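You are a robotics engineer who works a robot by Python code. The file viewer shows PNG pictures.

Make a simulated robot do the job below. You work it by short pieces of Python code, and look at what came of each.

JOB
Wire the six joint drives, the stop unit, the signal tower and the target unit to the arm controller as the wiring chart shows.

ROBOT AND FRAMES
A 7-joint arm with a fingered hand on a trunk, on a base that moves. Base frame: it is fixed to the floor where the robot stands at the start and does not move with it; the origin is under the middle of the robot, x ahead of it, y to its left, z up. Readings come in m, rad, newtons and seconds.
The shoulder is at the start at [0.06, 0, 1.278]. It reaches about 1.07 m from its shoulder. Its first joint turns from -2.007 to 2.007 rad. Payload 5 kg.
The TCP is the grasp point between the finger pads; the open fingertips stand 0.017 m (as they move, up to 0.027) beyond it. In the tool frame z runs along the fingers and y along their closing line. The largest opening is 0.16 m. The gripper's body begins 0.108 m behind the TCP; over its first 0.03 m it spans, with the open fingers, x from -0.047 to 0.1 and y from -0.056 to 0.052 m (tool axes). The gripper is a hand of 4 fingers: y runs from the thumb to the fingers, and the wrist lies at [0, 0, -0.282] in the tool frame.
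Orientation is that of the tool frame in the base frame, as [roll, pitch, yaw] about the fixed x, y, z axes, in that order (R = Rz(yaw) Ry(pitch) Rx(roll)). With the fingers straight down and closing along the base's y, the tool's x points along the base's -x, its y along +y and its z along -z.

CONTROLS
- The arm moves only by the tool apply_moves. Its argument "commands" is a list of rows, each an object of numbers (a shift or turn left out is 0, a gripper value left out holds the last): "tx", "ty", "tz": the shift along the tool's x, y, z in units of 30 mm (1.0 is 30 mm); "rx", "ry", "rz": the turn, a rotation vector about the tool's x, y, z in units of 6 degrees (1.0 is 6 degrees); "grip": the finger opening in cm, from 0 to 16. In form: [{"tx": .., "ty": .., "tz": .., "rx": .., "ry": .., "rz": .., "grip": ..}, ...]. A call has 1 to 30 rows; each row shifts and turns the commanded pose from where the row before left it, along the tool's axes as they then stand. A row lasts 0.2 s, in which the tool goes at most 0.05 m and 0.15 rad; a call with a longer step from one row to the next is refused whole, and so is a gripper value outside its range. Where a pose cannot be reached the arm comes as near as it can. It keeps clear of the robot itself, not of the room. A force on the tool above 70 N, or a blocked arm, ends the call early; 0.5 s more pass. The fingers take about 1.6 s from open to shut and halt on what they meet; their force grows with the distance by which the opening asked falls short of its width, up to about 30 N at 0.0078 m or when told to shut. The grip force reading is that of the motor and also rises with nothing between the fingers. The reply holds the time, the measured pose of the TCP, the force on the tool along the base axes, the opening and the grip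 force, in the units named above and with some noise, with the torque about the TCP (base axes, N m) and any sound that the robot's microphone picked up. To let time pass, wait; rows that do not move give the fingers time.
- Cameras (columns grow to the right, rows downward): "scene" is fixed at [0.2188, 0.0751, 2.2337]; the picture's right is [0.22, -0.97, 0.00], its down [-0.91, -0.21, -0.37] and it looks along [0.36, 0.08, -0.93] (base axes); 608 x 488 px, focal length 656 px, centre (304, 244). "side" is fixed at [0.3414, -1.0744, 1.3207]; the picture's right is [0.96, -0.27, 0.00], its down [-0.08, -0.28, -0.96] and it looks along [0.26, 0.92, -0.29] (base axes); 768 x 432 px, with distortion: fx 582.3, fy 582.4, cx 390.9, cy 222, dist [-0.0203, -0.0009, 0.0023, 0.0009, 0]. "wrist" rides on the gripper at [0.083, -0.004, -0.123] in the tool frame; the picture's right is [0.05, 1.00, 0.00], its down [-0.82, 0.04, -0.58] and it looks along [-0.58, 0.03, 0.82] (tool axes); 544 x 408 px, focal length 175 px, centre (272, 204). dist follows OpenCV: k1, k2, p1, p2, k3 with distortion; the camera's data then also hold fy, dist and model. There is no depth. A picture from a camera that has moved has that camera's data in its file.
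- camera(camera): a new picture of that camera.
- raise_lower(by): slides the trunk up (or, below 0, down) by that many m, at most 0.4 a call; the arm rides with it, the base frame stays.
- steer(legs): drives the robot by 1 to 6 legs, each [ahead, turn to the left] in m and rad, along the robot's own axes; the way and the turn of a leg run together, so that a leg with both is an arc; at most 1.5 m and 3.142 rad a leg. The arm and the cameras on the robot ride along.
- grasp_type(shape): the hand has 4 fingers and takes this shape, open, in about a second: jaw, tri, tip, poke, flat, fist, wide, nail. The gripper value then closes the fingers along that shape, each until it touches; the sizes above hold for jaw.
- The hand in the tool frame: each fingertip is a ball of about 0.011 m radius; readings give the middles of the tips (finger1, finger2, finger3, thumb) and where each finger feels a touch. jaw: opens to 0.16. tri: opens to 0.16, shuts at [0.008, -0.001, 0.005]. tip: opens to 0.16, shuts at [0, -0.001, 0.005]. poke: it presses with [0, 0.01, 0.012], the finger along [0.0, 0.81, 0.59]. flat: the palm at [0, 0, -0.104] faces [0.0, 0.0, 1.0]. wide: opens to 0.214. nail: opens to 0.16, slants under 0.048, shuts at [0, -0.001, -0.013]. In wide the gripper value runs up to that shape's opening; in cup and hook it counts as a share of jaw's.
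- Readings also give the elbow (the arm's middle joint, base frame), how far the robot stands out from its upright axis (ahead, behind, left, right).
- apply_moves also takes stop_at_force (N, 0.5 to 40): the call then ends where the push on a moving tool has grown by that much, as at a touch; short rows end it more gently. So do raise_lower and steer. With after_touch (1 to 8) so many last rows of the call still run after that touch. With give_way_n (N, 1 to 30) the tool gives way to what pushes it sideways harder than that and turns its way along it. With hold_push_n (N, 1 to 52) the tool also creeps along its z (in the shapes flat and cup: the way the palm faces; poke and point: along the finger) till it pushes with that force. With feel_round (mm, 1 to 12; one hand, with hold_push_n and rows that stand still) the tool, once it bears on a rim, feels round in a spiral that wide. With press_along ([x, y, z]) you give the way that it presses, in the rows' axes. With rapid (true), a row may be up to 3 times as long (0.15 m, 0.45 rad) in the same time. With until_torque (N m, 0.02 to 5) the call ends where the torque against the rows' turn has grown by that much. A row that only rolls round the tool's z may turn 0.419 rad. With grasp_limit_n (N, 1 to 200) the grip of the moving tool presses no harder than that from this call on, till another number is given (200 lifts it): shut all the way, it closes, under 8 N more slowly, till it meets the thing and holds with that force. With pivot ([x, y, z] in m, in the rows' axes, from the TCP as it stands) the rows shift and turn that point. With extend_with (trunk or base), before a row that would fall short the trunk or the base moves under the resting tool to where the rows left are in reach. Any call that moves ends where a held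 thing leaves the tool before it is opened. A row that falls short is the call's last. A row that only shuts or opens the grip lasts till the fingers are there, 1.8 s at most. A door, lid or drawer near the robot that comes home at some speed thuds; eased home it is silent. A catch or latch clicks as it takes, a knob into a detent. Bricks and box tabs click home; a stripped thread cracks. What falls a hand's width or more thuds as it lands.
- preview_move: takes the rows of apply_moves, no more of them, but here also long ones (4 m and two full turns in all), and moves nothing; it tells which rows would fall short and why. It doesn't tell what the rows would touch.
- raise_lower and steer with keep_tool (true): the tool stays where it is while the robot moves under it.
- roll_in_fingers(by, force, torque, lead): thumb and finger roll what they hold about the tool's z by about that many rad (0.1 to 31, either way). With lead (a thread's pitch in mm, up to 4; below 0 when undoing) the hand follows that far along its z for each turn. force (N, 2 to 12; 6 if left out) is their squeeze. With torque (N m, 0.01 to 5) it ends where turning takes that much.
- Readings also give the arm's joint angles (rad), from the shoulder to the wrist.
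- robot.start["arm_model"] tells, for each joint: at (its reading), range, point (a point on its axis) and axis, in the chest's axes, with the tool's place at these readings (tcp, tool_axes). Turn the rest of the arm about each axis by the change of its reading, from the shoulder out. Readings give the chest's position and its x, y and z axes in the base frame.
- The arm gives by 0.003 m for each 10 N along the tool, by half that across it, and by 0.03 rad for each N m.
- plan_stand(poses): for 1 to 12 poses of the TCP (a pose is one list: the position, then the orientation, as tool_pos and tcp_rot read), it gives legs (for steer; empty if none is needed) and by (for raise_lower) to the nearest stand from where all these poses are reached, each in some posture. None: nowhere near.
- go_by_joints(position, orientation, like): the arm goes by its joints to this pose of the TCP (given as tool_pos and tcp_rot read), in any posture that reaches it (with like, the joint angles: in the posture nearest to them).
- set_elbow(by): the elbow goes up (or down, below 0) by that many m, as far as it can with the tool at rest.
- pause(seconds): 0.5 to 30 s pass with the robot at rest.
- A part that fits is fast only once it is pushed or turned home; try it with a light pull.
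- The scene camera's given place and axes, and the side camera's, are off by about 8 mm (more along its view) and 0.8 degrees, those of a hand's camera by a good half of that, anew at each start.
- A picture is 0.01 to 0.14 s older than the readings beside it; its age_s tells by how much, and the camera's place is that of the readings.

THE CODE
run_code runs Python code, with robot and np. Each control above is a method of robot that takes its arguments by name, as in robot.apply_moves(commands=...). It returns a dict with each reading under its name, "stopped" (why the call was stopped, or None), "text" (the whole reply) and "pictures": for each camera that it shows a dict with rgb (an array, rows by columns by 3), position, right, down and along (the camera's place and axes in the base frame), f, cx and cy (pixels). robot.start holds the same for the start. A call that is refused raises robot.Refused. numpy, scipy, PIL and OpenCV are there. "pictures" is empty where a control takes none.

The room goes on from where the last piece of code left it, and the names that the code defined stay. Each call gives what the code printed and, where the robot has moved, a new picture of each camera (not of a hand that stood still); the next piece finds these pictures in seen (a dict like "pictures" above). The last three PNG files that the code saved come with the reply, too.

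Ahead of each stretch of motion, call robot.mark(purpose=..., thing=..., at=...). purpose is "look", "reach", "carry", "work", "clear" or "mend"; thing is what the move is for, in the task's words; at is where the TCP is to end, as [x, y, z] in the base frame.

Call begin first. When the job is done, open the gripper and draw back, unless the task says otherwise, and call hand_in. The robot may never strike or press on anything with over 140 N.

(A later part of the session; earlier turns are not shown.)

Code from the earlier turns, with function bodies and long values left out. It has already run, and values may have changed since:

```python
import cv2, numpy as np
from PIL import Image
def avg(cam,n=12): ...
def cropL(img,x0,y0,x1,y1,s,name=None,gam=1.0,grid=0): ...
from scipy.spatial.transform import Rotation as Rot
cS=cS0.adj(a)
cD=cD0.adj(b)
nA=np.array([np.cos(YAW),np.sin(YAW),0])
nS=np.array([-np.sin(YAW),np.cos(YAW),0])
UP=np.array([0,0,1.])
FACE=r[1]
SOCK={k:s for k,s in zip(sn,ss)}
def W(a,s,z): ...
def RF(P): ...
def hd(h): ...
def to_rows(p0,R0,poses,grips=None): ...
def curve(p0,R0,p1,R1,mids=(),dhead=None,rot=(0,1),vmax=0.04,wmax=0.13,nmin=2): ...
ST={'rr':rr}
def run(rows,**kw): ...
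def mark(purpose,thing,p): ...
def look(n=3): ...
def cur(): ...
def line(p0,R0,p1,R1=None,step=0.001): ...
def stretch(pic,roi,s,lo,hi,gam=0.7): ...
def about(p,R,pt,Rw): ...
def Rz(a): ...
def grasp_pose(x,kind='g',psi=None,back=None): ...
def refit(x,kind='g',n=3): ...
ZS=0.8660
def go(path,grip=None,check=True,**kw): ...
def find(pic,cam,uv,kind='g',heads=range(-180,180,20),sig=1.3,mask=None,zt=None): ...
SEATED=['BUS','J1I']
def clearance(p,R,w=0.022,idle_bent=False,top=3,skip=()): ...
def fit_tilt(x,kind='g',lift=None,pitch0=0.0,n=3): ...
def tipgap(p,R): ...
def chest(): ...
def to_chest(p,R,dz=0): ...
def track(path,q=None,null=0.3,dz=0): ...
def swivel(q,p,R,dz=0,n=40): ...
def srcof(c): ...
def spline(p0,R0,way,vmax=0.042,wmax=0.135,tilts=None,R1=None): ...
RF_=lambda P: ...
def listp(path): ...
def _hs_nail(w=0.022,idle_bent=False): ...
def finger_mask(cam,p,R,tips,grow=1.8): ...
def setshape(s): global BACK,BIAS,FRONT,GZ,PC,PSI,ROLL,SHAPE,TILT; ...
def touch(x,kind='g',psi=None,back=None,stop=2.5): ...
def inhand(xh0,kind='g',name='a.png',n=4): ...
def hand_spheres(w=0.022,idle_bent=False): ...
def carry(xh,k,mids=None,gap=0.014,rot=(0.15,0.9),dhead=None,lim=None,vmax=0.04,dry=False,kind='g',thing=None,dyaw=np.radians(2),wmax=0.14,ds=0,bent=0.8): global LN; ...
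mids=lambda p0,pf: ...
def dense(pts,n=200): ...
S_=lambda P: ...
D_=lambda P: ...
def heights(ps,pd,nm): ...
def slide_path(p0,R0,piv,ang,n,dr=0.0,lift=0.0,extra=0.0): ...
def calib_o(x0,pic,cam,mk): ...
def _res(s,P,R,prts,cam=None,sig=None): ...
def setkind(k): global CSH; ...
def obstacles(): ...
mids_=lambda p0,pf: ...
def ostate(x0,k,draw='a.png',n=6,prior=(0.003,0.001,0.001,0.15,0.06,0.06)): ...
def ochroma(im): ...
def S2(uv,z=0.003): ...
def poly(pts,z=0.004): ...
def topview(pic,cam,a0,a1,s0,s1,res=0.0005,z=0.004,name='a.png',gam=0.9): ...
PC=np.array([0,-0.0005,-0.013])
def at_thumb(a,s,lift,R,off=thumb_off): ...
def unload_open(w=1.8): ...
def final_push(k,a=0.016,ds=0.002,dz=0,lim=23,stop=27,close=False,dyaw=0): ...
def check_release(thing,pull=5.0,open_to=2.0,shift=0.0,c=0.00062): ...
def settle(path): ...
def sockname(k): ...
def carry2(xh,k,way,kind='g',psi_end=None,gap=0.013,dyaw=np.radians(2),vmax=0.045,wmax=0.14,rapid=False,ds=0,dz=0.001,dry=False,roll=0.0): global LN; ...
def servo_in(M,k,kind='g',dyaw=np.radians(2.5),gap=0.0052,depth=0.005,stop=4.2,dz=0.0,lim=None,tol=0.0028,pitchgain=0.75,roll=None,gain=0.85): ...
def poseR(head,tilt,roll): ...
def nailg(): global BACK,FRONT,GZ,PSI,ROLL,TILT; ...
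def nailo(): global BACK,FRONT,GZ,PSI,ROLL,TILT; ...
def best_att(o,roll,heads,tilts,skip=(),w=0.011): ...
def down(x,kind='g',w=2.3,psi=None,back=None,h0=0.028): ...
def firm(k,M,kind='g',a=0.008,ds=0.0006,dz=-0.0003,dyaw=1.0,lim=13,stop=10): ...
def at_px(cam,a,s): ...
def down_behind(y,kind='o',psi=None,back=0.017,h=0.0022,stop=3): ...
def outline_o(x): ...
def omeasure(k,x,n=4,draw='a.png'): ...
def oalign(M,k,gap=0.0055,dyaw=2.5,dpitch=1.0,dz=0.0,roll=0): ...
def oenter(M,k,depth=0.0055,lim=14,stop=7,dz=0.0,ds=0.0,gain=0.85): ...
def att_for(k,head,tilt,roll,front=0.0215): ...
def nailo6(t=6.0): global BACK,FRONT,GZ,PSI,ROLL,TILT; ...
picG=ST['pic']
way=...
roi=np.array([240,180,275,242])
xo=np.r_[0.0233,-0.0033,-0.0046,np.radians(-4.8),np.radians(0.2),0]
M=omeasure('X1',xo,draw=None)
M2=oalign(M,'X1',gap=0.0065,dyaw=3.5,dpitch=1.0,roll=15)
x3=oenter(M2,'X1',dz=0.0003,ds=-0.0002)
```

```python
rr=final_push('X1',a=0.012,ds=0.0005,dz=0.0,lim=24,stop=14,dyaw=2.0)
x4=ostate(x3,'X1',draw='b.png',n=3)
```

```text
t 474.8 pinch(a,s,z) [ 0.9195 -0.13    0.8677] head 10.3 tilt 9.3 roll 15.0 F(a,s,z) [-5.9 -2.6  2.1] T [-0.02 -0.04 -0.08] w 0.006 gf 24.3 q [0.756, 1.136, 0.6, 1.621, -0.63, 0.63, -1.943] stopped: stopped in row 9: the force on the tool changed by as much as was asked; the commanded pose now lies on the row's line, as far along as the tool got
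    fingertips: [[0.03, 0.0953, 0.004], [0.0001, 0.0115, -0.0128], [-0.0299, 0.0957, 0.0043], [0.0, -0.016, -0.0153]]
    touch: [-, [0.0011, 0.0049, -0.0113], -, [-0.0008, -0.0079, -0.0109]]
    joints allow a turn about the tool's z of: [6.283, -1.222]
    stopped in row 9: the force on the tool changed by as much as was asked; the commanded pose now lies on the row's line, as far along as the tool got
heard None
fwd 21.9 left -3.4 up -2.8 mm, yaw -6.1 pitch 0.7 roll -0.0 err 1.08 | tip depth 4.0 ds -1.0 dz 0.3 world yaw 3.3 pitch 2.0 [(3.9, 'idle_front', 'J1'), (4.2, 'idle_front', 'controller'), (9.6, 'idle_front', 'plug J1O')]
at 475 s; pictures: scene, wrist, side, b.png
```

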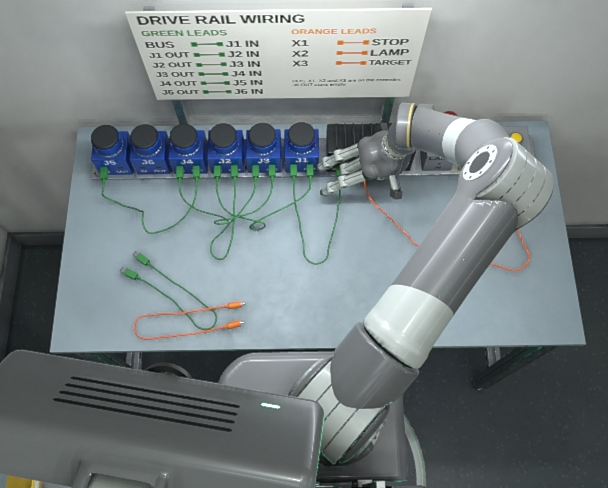

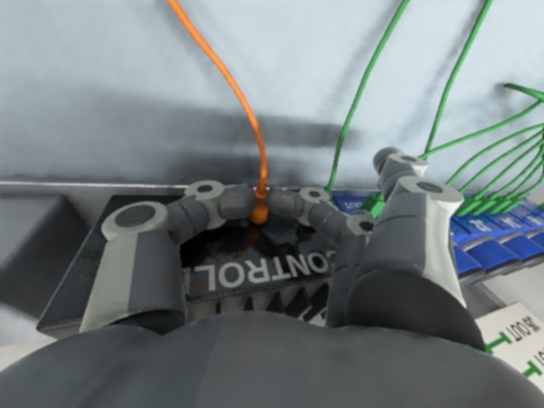

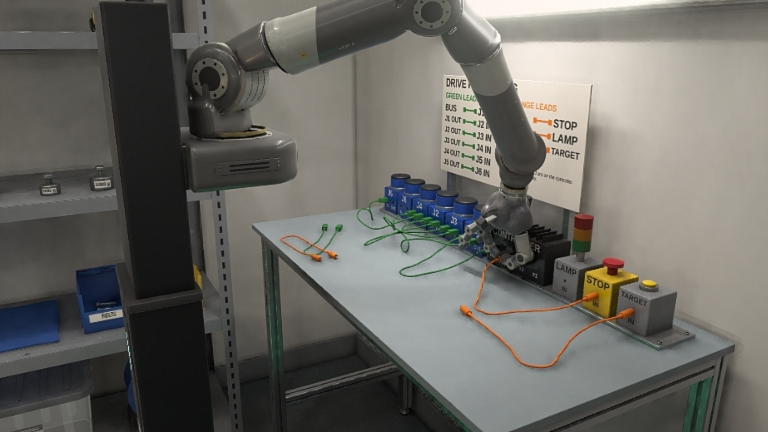

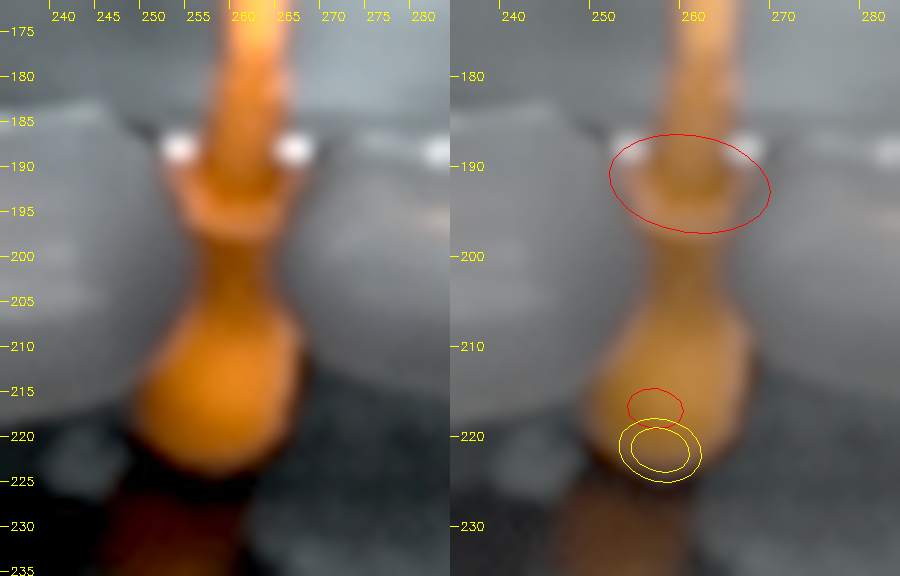

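```python
def opush(k,dyaw=0,dpitch=0,a=0.011,ds=0,dz=0,lim=26,stop=15,yaw2=0):
    p0,R0=cur();so=W(FACE+0.002,SOCK[k],ZS);Rw=Rz(np.radians(dyaw))@Rot.from_rotvec(-nS*np.radians(dpitch)).as_matrix()
    p1,R1=about(p0,R0,so,Rw);p1=p1+nS*ds+UP*dz+nA*a*0.15
    p2,R2=about(p1,R1,p1+R1@PC,Rz(np.radians(yaw2)));p2=p2+nA*a*0.85;pm=p1+nA*a*0.55
    rr=run(to_rows(p0,R0,line(p0,R0,p1,R1,step=0.0013)+line(p1,R1,pm,R1,step=0.0014)+line(pm,R1,p2,R2,step=0.0014)),stop_at_force=stop,grasp_limit_n=lim);print('heard',rr.get('heard'));return rr
rr=opush('X1',dyaw=-2.5,dpitch=-1.5,a=0.0115,ds=-0.0002,dz=0.0003,lim=27,stop=15)
x4=ostate(x4,'X1',draw='b.png',n=3)
```

```text
t 477.2 pinch(a,s,z) [ 0.9215 -0.1295  0.8697] head 8.8 tilt 8.4 roll 15.3 F(a,s,z) [-5.4 -2.9  1.8] T [ 0.07 -0.17  0.23] w 0.005 gf 27.4 q [0.745, 1.136, 0.595, 1.611, -0.623, 0.648, -1.929] stopped: stopped in row 9: the force on the tool changed by as much as was asked; the commanded pose now lies on the row's line, as far along as the tool got
    fingertips: [[0.0299, 0.094, 0.0051], [-0.0003, 0.0113, -0.0113], [-0.0299, 0.0957, 0.0043], [0.0001, -0.0158, -0.0139]]
    touch: [-, [0.0016, 0.0056, -0.0105], [-0.0407, 0.0853, -0.0247], [-0.0012, -0.0074, -0.0095]]
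    joints allow a turn about the tool's z of: [6.283, -1.396]
    stopped in row 9: the force on the tool changed by as much as was asked; the commanded pose now lies on the row's line, as far along as the tool got
heard None
fwd 15.7 left -3.3 up 1.7 mm, yaw -5.6 pitch -11.1 roll -0.0 err 1.59 | tip depth -0.8 ds -2.2 dz 3.9 world yaw 5.8 pitch -10.0 [(0.1, 'idle_front', 'J1'), (0.7, 'idle_front', 'controller'), (10.2, 'idle_front', 'plug J1O')]
at 477 s; pictures: scene, wrist, side, b.png
```

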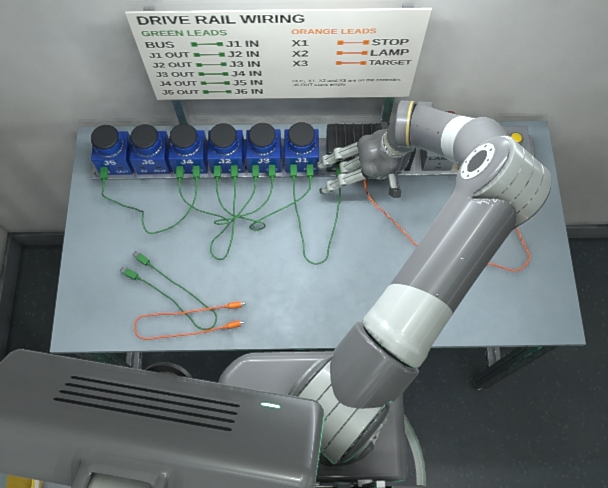

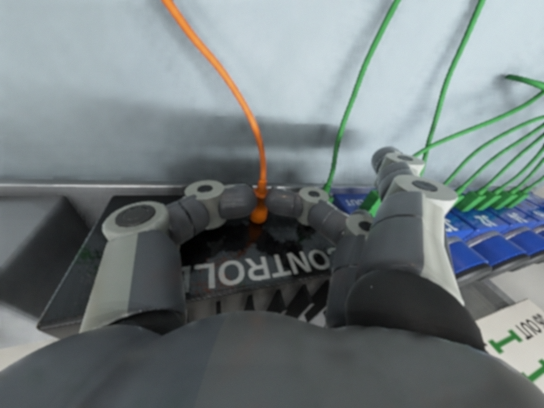

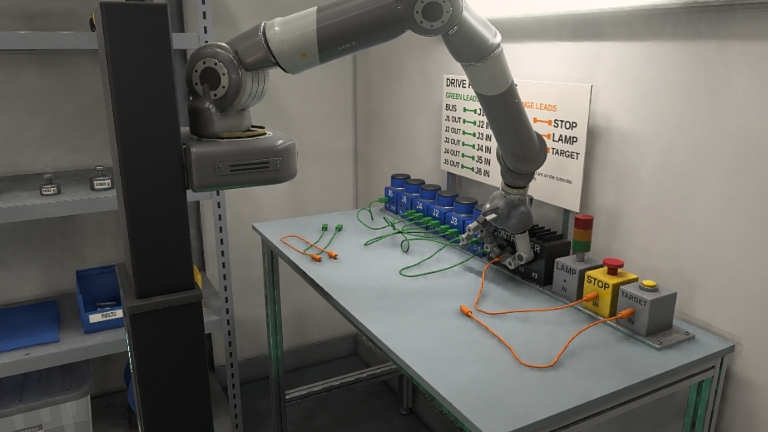

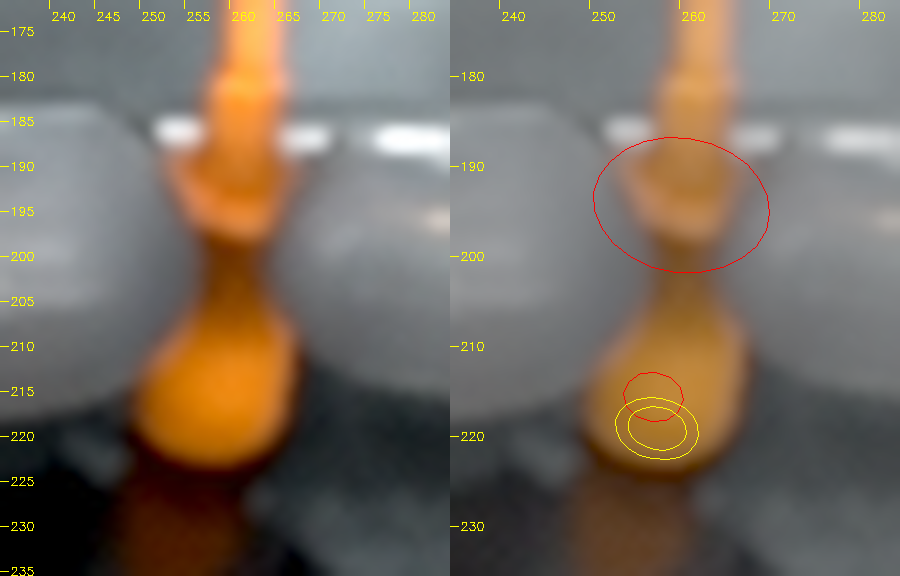

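```python
pic,cam=look(8);p0,R0=ST['p'],ST['R'];o=p0+R0@PC;print(RF(o))
for dy in (1.5,2,2.5,3,3.5):
    for dp in (0,1.5,3):
        Rw=Rz(np.radians(dy))@Rot.from_rotvec(-nS*np.radians(dp)).as_matrix();p1,R1=about(p0,R0,o,Rw)
        print(dy,dp,clearance(p1+nA*(0.9245-RF_(o)[0]),R1,w=0.006,idle_bent=True,top=4))
roi=np.array([225,170,300,250]);Image.fromarray(stretch(pic,roi,10,5,140)).save('a.png')
picD=avg('side',12);cropL(picD['rgb'],455,195,560,285,9,'b.png',gam=0.7)
```

```text
[ 0.9204 -0.1294  0.8703]
1.5 0 [(-2.2, 'idle_front', 'controller'), (-0.4, 'idle_front', 'J1'), (10.9, 'idle_front', 'plug J1O'), (13.0, 'fingerk1', 'plug BUS')]
1.5 1.5 [(-1.0, 'thumbk2', 'controller'), (-0.1, 'idle_front', 'J1'), (11.1, 'idle_front', 'plug J1O'), (13.1, 'fingerk1', 'plug BUS')]
1.5 3 [(-0.7, 'thumbk2', 'controller'), (0.1, 'idle_front', 'J1'), (11.3, 'idle_front', 'plug J1O'), (13.1, 'fingerk1', 'plug BUS')]
2 0 [(-2.0, 'thumbk2', 'controller'), (0.2, 'idle_front', 'J1'), (10.8, 'idle_front', 'plug J1O'), (13.0, 'fingerk1', 'plug BUS')]
2 1.5 [(-1.6, 'thumbk2', 'controller'), (0.5, 'idle_front', 'J1'), (11.0, 'idle_front', 'plug J1O'), (13.1, 'fingerk1', 'plug BUS')]
2 3 [(-1.3, 'thumbk2', 'controller'), (0.8, 'idle_front', 'J1'), (11.2, 'idle_front', 'plug J1O'), (13.1, 'fingerk1', 'plug BUS')]
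2.5 0 [(-2.6, 'thumbk2', 'controller'), (0.9, 'idle_front', 'J1'), (10.7, 'idle_front', 'plug J1O'), (13.0, 'fingerk1', 'plug BUS')]
2.5 1.5 [(-2.3, 'thumbk2', 'controller'), (1.1, 'idle_front', 'J1'), (10.9, 'idle_front', 'plug J1O'), (13.1, 'fingerk1', 'plug BUS')]
2.5 3 [(-1.9, 'thumbk2', 'controller'), (1.4, 'idle_front', 'J1'), (11.1, 'idle_front', 'plug J1O'), (13.1, 'fingerk1', 'plug BUS')]
3 0 [(-3.2, 'thumbk2', 'controller'), (1.6, 'idle_front', 'J1'), (10.6, 'idle_front', 'plug J1O'), (13.0, 'fingerk1', 'plug BUS')]
3 1.5 [(-2.9, 'thumbk2', 'controller'), (1.8, 'idle_front', 'J1'), (10.8, 'idle_front', 'plug J1O'), (13.0, 'fingerk1', 'plug BUS')]
3 3 [(-2.5, 'thumbk2', 'controller'), (2.1, 'idle_front', 'J1'), (11.0, 'idle_front', 'plug J1O'), (13.1, 'fingerk1', 'plug BUS')]
3.5 0 [(-3.8, 'thumbk2', 'controller'), (2.3, 'idle_front', 'J1'), (10.5, 'idle_front', 'plug J1O'), (13.0, 'fingerk1', 'plug BUS')]
3.5 1.5 [(-3.5, 'thumbk2', 'controller'), (2.5, 'idle_front', 'J1'), (10.7, 'idle_front', 'plug J1O'), (13.0, 'fingerk1', 'plug BUS')]
3.5 3 [(-3.1, 'thumbk2', 'controller'), (2.8, 'idle_front', 'J1'), (10.9, 'idle_front', 'plug J1O'), (13.1, 'fingerk1', 'plug BUS')]
at 477 s; pictures: a.png, b.png
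```

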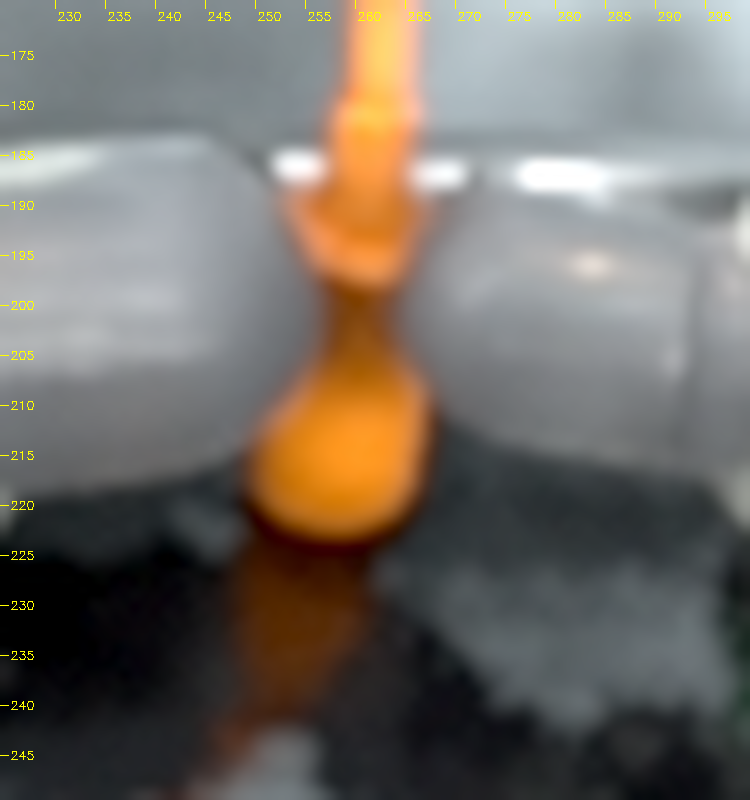

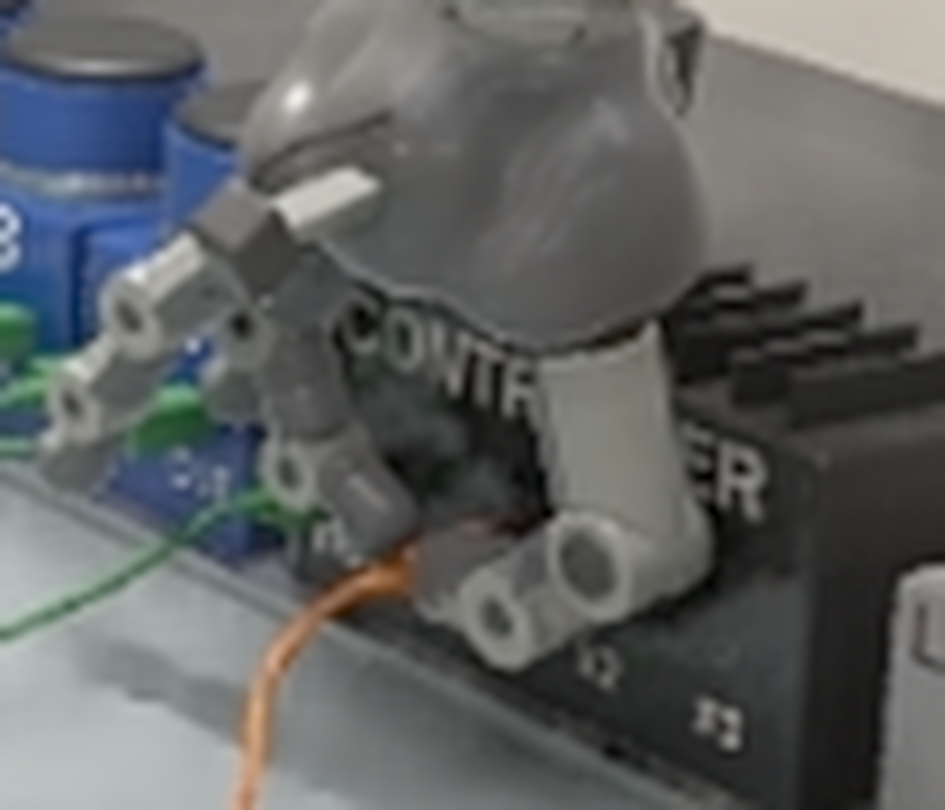

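```python
p0,R0=cur();mark('work','orange plug into X1',p0-nA*0.003)
p1,R1=about(p0,R0,p0+R0@PC,Rz(np.radians(1.2))@Rot.from_rotvec(-nS*np.radians(1.0)).as_matrix())
rr=run(to_rows(p0,R0,[(p0-nA*0.002,R0),(p0-nA*0.003,R0),(p0-nA*0.003,R0),(p1-nA*0.0045,R1),(p1-nA*0.006,R1)]),grasp_limit_n=2.2)
pic,cam=look(6);print(RF(ST['p']+ST['R']@PC))
x5=ostate(np.r_[0.025,-0.0035,-0.0048,np.radians(-6),0,0],'X1',draw='b.png',n=3,prior=(0.003,0.001,0.0004,0.15,0.02,0.06))
```

```text
t 478.6 pinch(a,s,z) [ 0.92   -0.1285  0.8707] head 9.6 tilt 9.0 roll 15.0 F(a,s,z) [ 3.5 -0.6  1.5] T [0.   0.01 0.  ] w 0.0068 gf 2.4 q [0.749, 1.124, 0.597, 1.632, -0.625, 0.625, -1.922] stopped: None
    fingertips: [[0.0299, 0.1056, -0.0006], [-0.0003, 0.0113, -0.0113], [-0.0299, 0.1048, -0.0013], [-0.0003, -0.0185, -0.0143]]
    touch: [-, [0.001, 0.0049, -0.0078], -, [-0.0009, -0.0084, -0.0093]]
    joints allow a turn about the tool's z of: [6.283, -1.396]
[ 0.919  -0.1284  0.872 ]
fwd 24.5 left -5.4 up -4.9 mm, yaw -8.4 pitch -0.5 roll 0.0 err 1.12 | tip depth 7.0 ds -1.0 dz 0.9 world yaw 0.7 pitch -0.1 [(2.0, 'idle_front', 'J1'), (3.1, 'idle_front', 'controller'), (10.3, 'idle_front', 'plug J1O')]
at 479 s; pictures: scene, wrist, side, b.png
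```

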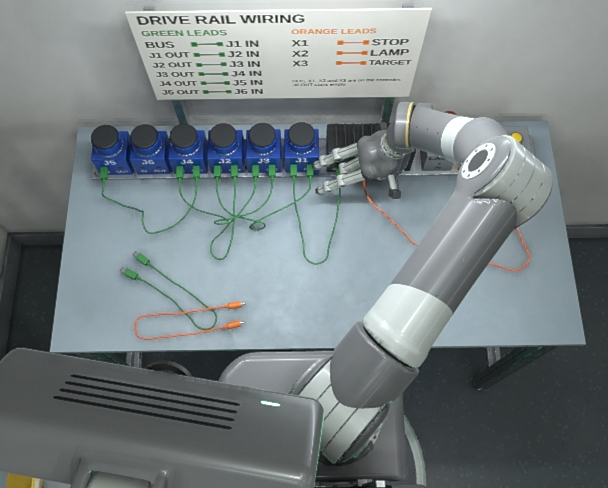

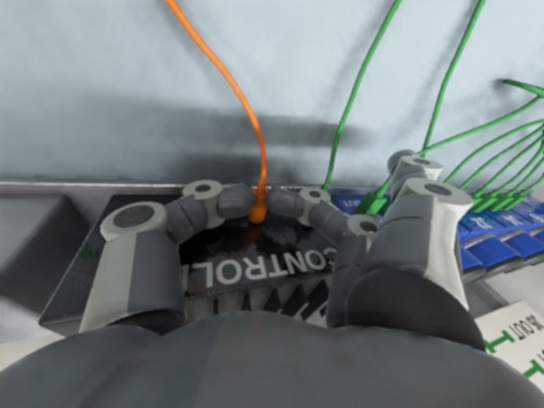

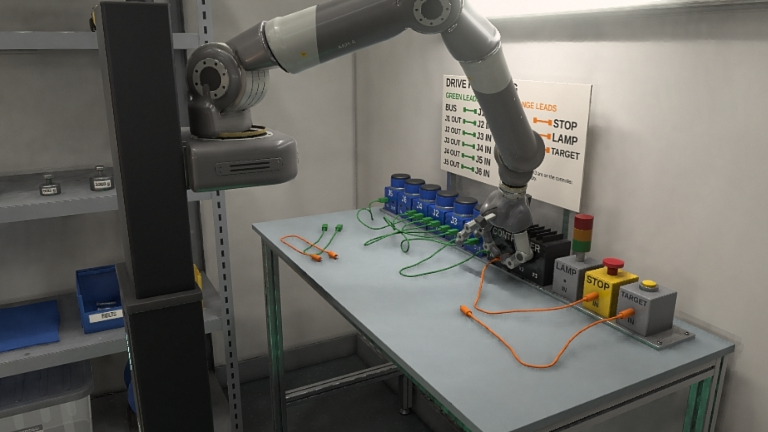

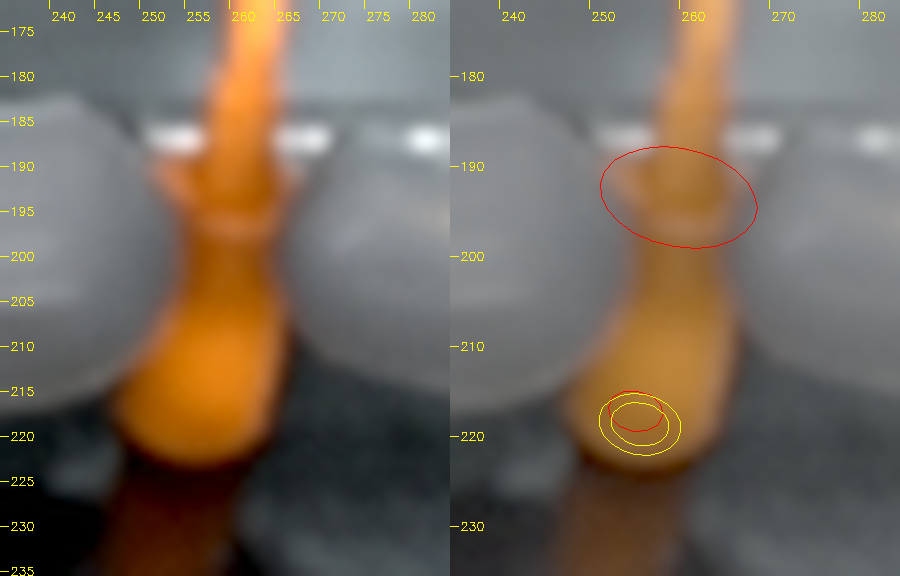

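```python
rr=final_push('X1',a=0.0165,ds=0.0006,dz=0.0,lim=26,stop=23,dyaw=0.8)
x6=ostate(x5,'X1',draw='b.png',n=3,prior=(0.003,0.001,0.0004,0.15,0.02,0.06))
```

```text
t 481.8 pinch(a,s,z) [ 0.9203 -0.1286  0.8706] head 9.5 tilt 8.4 roll 15.3 F(a,s,z) [-4.  -2.8  3.8] T [ 0.02 -0.04 -0.14] w 0.0043 gf 26.3 q [0.747, 1.138, 0.599, 1.609, -0.627, 0.651, -1.939] stopped: stopped in row 13: the force on the tool changed by as much as was asked; the commanded pose now lies on the row's line, as far along as the tool got
    fingertips: [[0.0303, 0.0939, 0.0049], [-0.0003, 0.0113, -0.0113], [-0.0307, 0.095, 0.0047], [0.0003, -0.0166, -0.0145]]
    touch: [-, [0.0016, 0.0038, -0.007], -, [-0.0032, -0.0084, -0.0075]]
    joints allow a turn about the tool's z of: [6.283, -1.222]
    stopped in row 13: the force on the tool changed by as much as was asked; the commanded pose now lies on the row's line, as far along as the tool got
heard None
fwd 24.4 left -3.8 up -5.1 mm, yaw -5.6 pitch -0.9 roll -0.0 err 1.48 | tip depth 7.9 ds 0.9 dz 0.3 world yaw 3.8 pitch -0.2 [(1.1, 'idle_front', 'J1'), (1.5, 'idle_front', 'controller'), (10.4, 'idle_front', 'plug J1O')]
at 482 s; pictures: scene, wrist, side, b.png
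```

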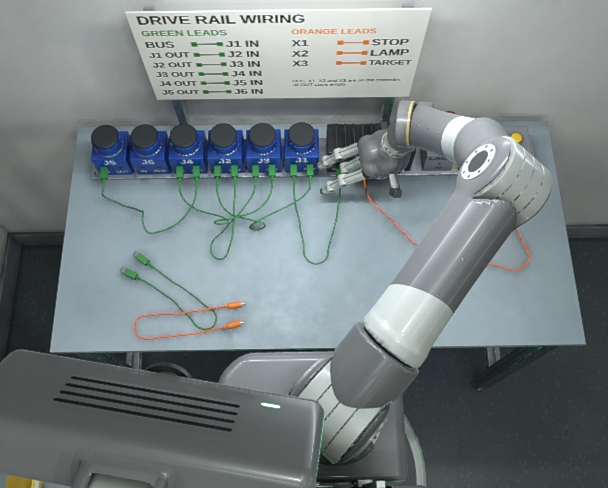

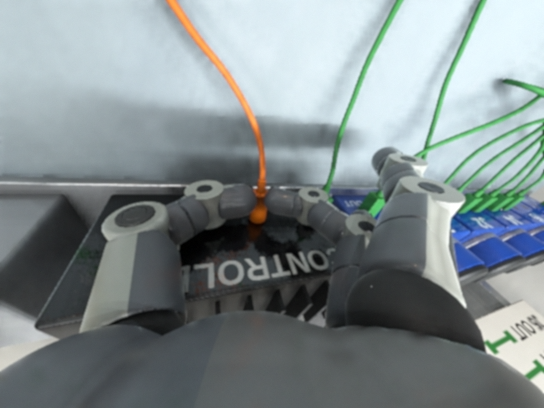

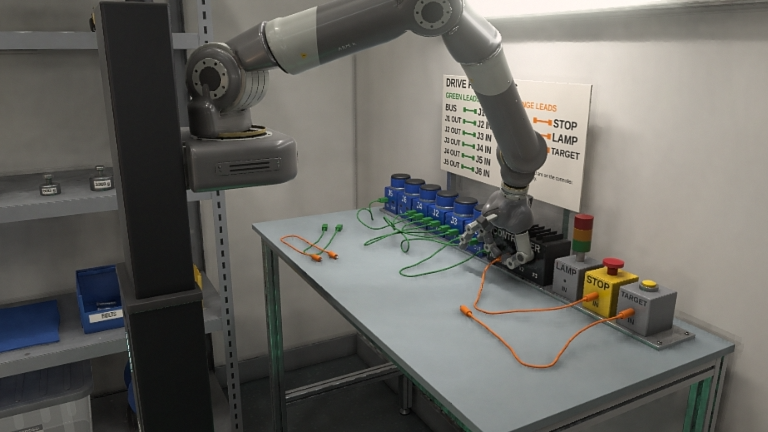

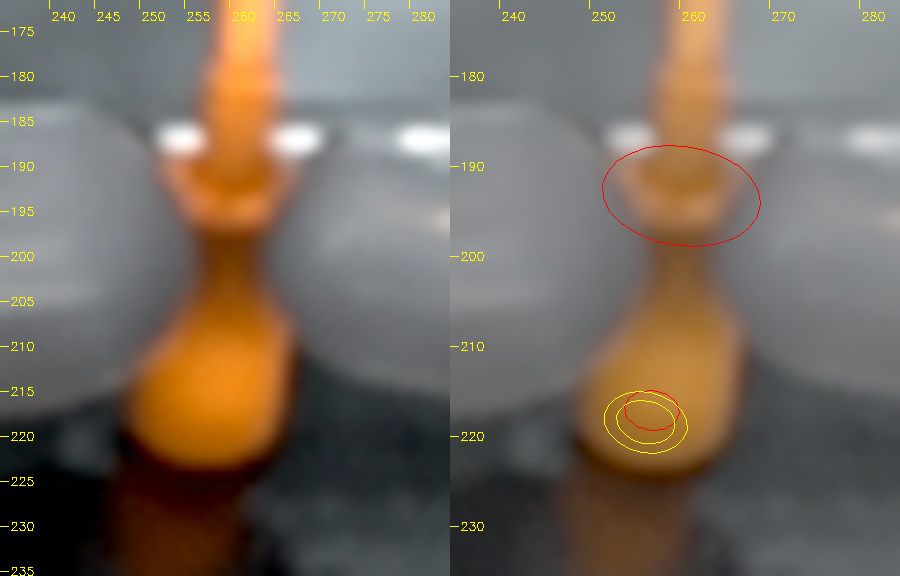

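```python
rr=final_push('X1',a=0.0145,ds=0.0002,dz=0.0014,lim=29,stop=26,dyaw=0.8)
x6=ostate(x6,'X1',draw='b.png',n=3,prior=(0.003,0.001,0.0004,0.15,0.02,0.06))
```

```text
t 484.8 pinch(a,s,z) [ 0.9224 -0.1303  0.8701] head 10.1 tilt 8.2 roll 15.3 F(a,s,z) [-5.2 -2.8  4.4] T [ 0.08 -0.05 -0.05] w 0.0037 gf 29.2 q [0.744, 1.141, 0.6, 1.597, -0.632, 0.668, -1.953] stopped: stopped in row 11: the force on the tool changed by as much as was asked; the commanded pose now lies on the row's line, as far along as the tool got
    fingertips: [[0.0303, 0.0939, 0.0049], [-0.0003, 0.0113, -0.0113], [-0.0307, 0.095, 0.0047], [0.0003, -0.0166, -0.0145]]
    touch: [-, [0.0025, 0.0039, -0.0059], [-0.0408, 0.0847, -0.0265], [-0.0027, -0.0083, -0.0063]]
    joints allow a turn about the tool's z of: [6.283, -1.222]
    heard: snap
    stopped in row 11: the force on the tool changed by as much as was asked; the commanded pose now lies on the row's line, as far along as the tool got
heard snap
fwd 23.8 left -3.4 up -5.6 mm, yaw -5.0 pitch -2.6 roll 0.0 err 1.49 | tip depth 9.1 ds 0.2 dz -1.8 world yaw 5.3 pitch -2.0 [(-0.4, 'idle_front', 'controller'), (0.5, 'idle_front', 'J1'), (10.8, 'idle_front', 'plug J1O')]
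at 485 s; pictures: scene, wrist, side, b.png
```

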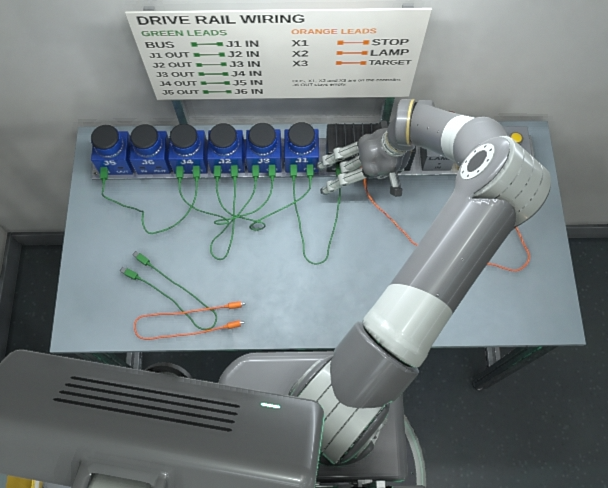

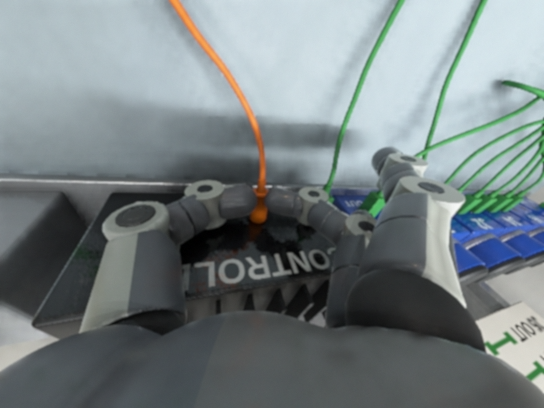

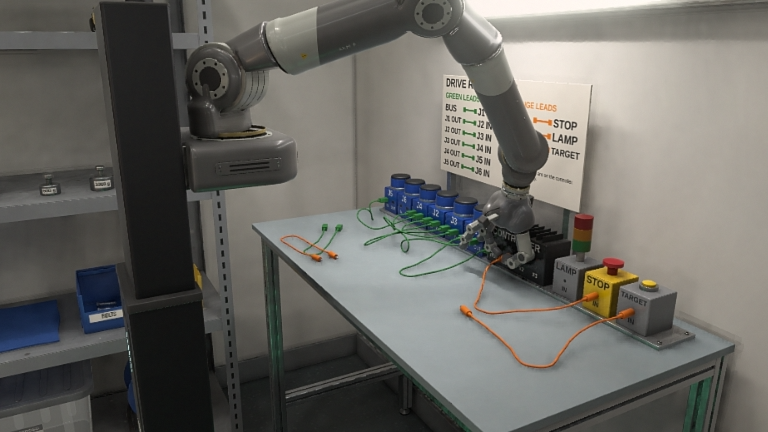

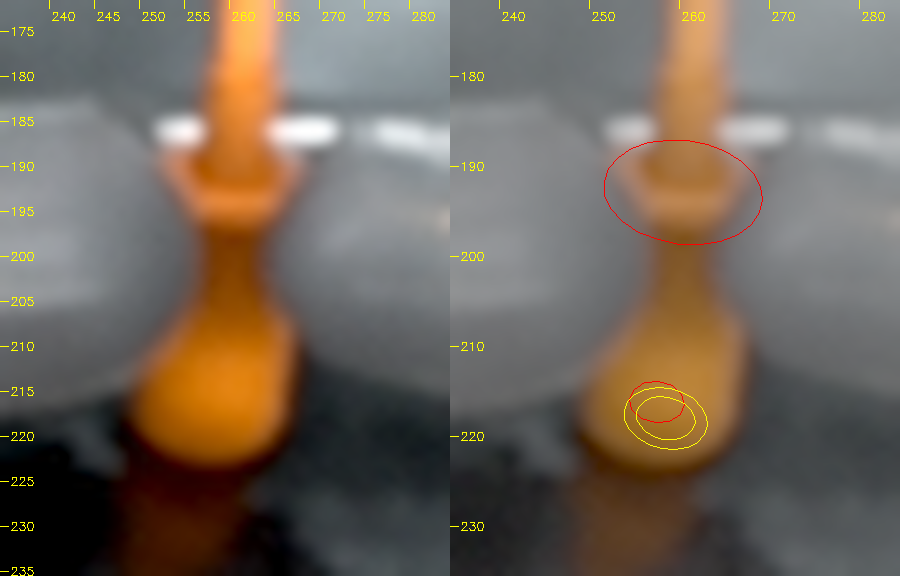

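```python
ok=check_release('orange lead in X1',pull=5.0,open_to=2.2,shift=0.0)
if ok: SEATED.append('X1')
picD=avg('side',12);picS=avg('scene',12)
topview(picS,cS,0.53,0.80,0.08,0.47,res=0.0004,name='a.png')
cropL(picD['rgb'],430,255,640,380,5,'b.png')
xC1=find(picS,cS,at_px(cS,0.624,0.166),'o',heads=(-84,));xC2=find(picS,cS,at_px(cS,0.581,0.167),'o',heads=(-78,))
```

```text
t 485.6 pinch(a,s,z) [ 0.9219 -0.1307  0.8702] head 10.2 tilt 8.2 roll 15.2 F(a,s,z) [ 7.6 -1.6  1.8] T [ 0.05  0.05 -0.07] w 0.0038 gf 28.8 q [0.747, 1.138, 0.6, 1.602, -0.632, 0.663, -1.953] stopped: None
    fingertips: [[0.0303, 0.0939, 0.0049], [-0.0003, 0.0113, -0.0113], [-0.0307, 0.095, 0.0047], [0.0003, -0.0166, -0.0145]]
    touch: [-, [0.001, 0.0043, -0.0055], -, [-0.0028, -0.0079, -0.0066]]
    joints allow a turn about the tool's z of: [6.283, -1.222]
pull 7.6 N, moved 0.5 mm
t 487.3 pinch(a,s,z) [ 0.9206 -0.13    0.8692] head 10.2 tilt 8.2 roll 15.1 F(a,s,z) [-0.2 -0.1 -0.1] T [ 0.02 -0.03  0.01] w 0.0227 gf 0.1 q [0.745, 1.141, 0.599, 1.6, -0.632, 0.665, -1.955] stopped: None
    fingertips: [[0.031, 0.1242, -0.0137], [0.0003, 0.0219, -0.0118], [-0.0303, 0.1226, -0.0142], [-0.0006, -0.0238, -0.0141]]
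    joints allow a turn about the tool's z of: [6.283, -1.222]
found [0.6247 0.1665] head -82.8 err 0.52
found [0.5805 0.1676] head -77.6 err 0.51
at 487 s; pictures: scene, wrist, side, a.png, b.png
```

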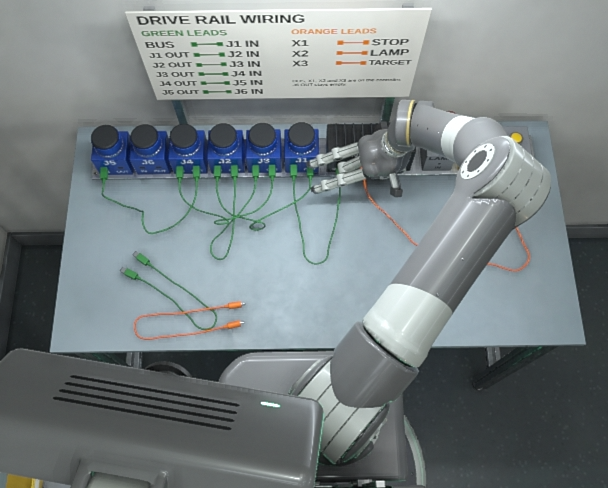

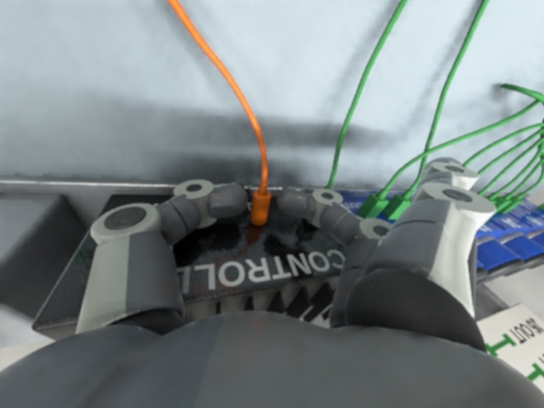

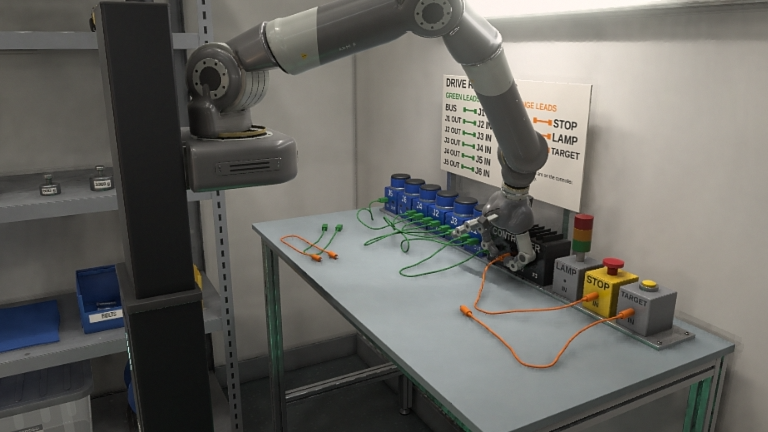

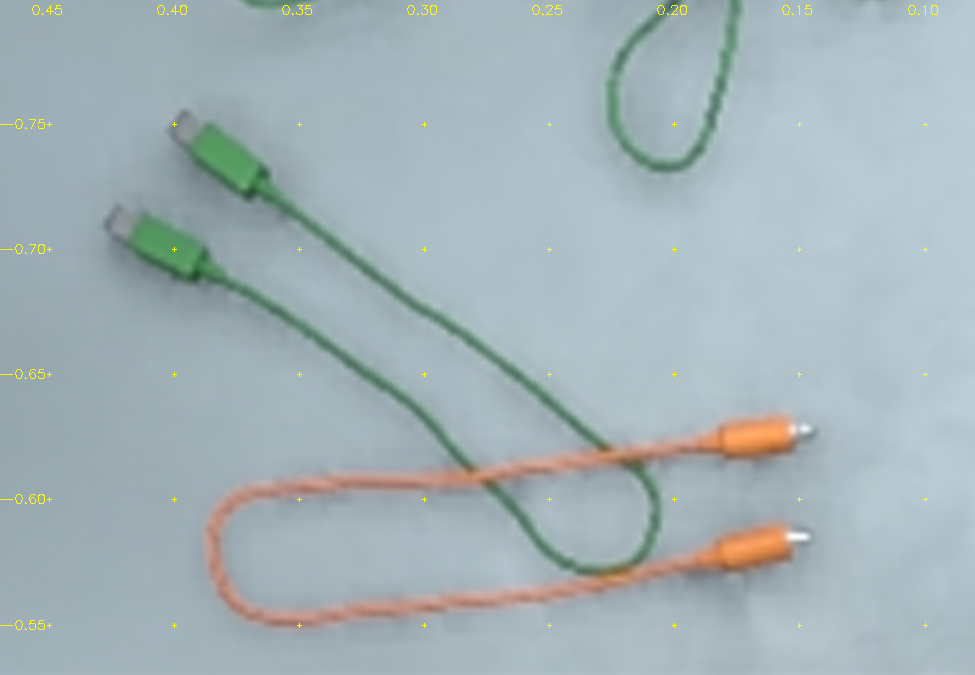

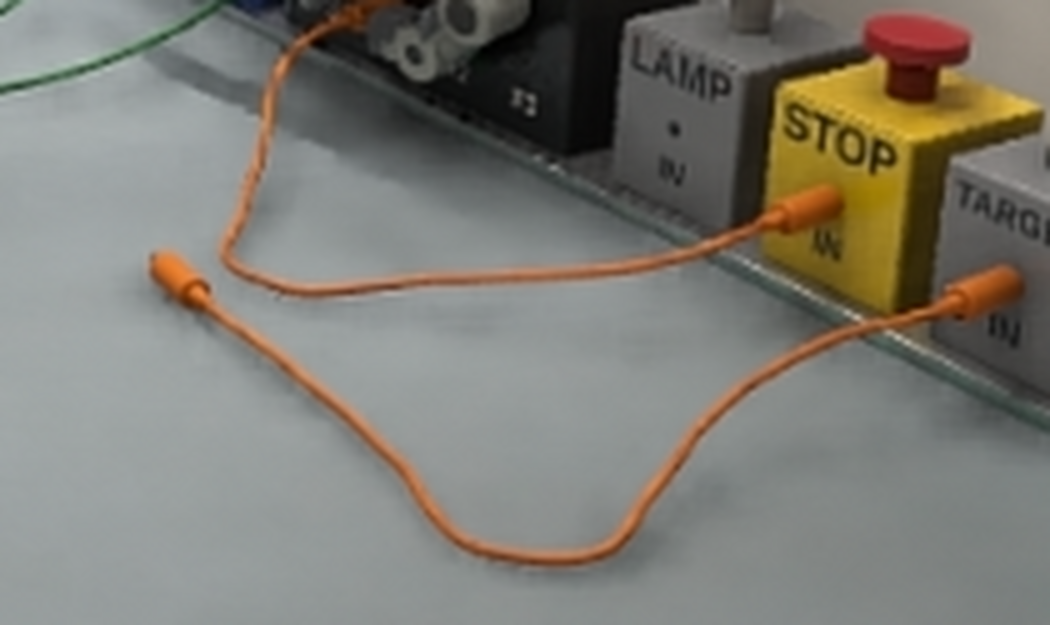

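```python
nailo6(3.0);PSI=np.radians(13)
pg,Rg=grasp_pose(xC2,'o');p0,R0=cur();pt=pg-hd(xC2[2])*0.014+UP*0.03
path=curve(p0,R0,pt,Rg,mids=[p0+UP*0.075-nA*0.035-nS*0.015,p0+UP*0.09-nA*0.15,pt+UP*0.10],rot=(0.2,0.95),vmax=0.046)
listp(path);print([clearance(*q,w=0.022,top=1) for q in path[:6]]);t=robot.preview_move(commands=to_rows(p0,R0,path))['text'];print(t)
mark('reach','orange lead for X2',pg)
rr=go(path,grip=2.3)
xC2,_=refit(xC2,'o');y,xh=fit_tilt(xC2,'o');xC1,_=refit(xC1,'o')
topview(ST['pic'],ST['cam'],0.52,0.68,0.08,0.30,res=0.00025,z=0.007,name='a.png').shape
picD=avg('side',12);c=cD.proj(ST['p']+ST['R']@np.array([0,0,-0.1]));roi=np.array([int(c[0])-60,int(c[1])-60,int(c[0])+60,int(c[1])+55]);b=stretch(picD,roi,8,10,200).copy()
for P,r_ in (([-0.055,0,-0.13],0.025),([0,0,-0.135],0.053)):
    Pw=ST['p']+ST['R']@np.array(P);u=(cD.proj(Pw)-roi[:2]+0.5)*8;rp=np.linalg.norm(cD.proj(Pw+UP*r_)-cD.proj(Pw))*8;cv2.circle(b,tuple(np.round(u).astype(int)),int(rp),(255,0,0),1)
Image.fromarray(b).save('b.png')
```

```text
[[  0.911  -0.133   0.884  10.08 ]
 [  0.887  -0.132   0.908  10.08 ]
 [  0.858  -0.121   0.924   5.603]
 [  0.831  -0.106   0.933  -1.427]
 [  0.801  -0.084   0.939  -8.446]
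 [  0.769  -0.055   0.944 -15.405]
 [  0.738  -0.024   0.945 -21.859]
 [  0.708   0.008   0.944 -27.913]
 [  0.68    0.042   0.941 -33.78 ]
 [  0.654   0.076   0.936 -39.653]
 [  0.628   0.111   0.927 -45.762]
 [  0.605   0.145   0.915 -52.452]
 [  0.586   0.173   0.897 -59.392]
 [  0.578   0.187   0.878 -64.611]
 [  0.575   0.191   0.862 -64.611]]
[[(10.7, 'thumb', 'plug X1')], [(34.2, 'thumb', 'relief X1')], [(59.8, 'thumb', 'relief X1')], [(82.9, 'idle_front', 'J1cap')], [(98.9, 'idle_front', 'J1cap')], [(117.4, 'idle_front', 'J1cap')]]
every row is in reach
fingertips at the last pose, as now bent (base frame): [[0.592, 0.421, 0.864], [0.532, 0.334, 0.862], [0.629, 0.374, 0.867], [0.496, 0.305, 0.864]]
t 490.9 pinch(a,s,z) [0.5749 0.1917 0.863 ] head -64.5 tilt 2.7 roll 0.7 F(a,s,z) [-0.1  0.2  0.7] T [0.02 0.01 0.03] w 0.0226 gf 0.0 q [-0.792, 0.78, 0.005, 2.416, 0.838, -0.084, -0.44] stopped: None
    fingertips: [[0.0301, 0.1245, -0.014], [0.0003, 0.0219, -0.0118], [-0.0297, 0.1241, -0.0144], [-0.0006, -0.0238, -0.0141]]
    joints allow a turn about the tool's z of: [4.014, -5.411]
plug [0.5802 0.1679] head -77.1 err 1.42 front rel pinch [ 36.7  -8.  -35.7]
plug [0.5804 0.1678 0.8203] head -77.8 pitch -0.5 roll 0.0 | rel. hand yaw -13.1 along 37.7 across 0.6 up -35.7 err 0.78
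plug [0.6247 0.1676] head -83.6 err 0.85 front rel pinch [ 55.6  30.5 -36.1]
at 491 s; pictures: scene, wrist, side, a.png, b.png
```

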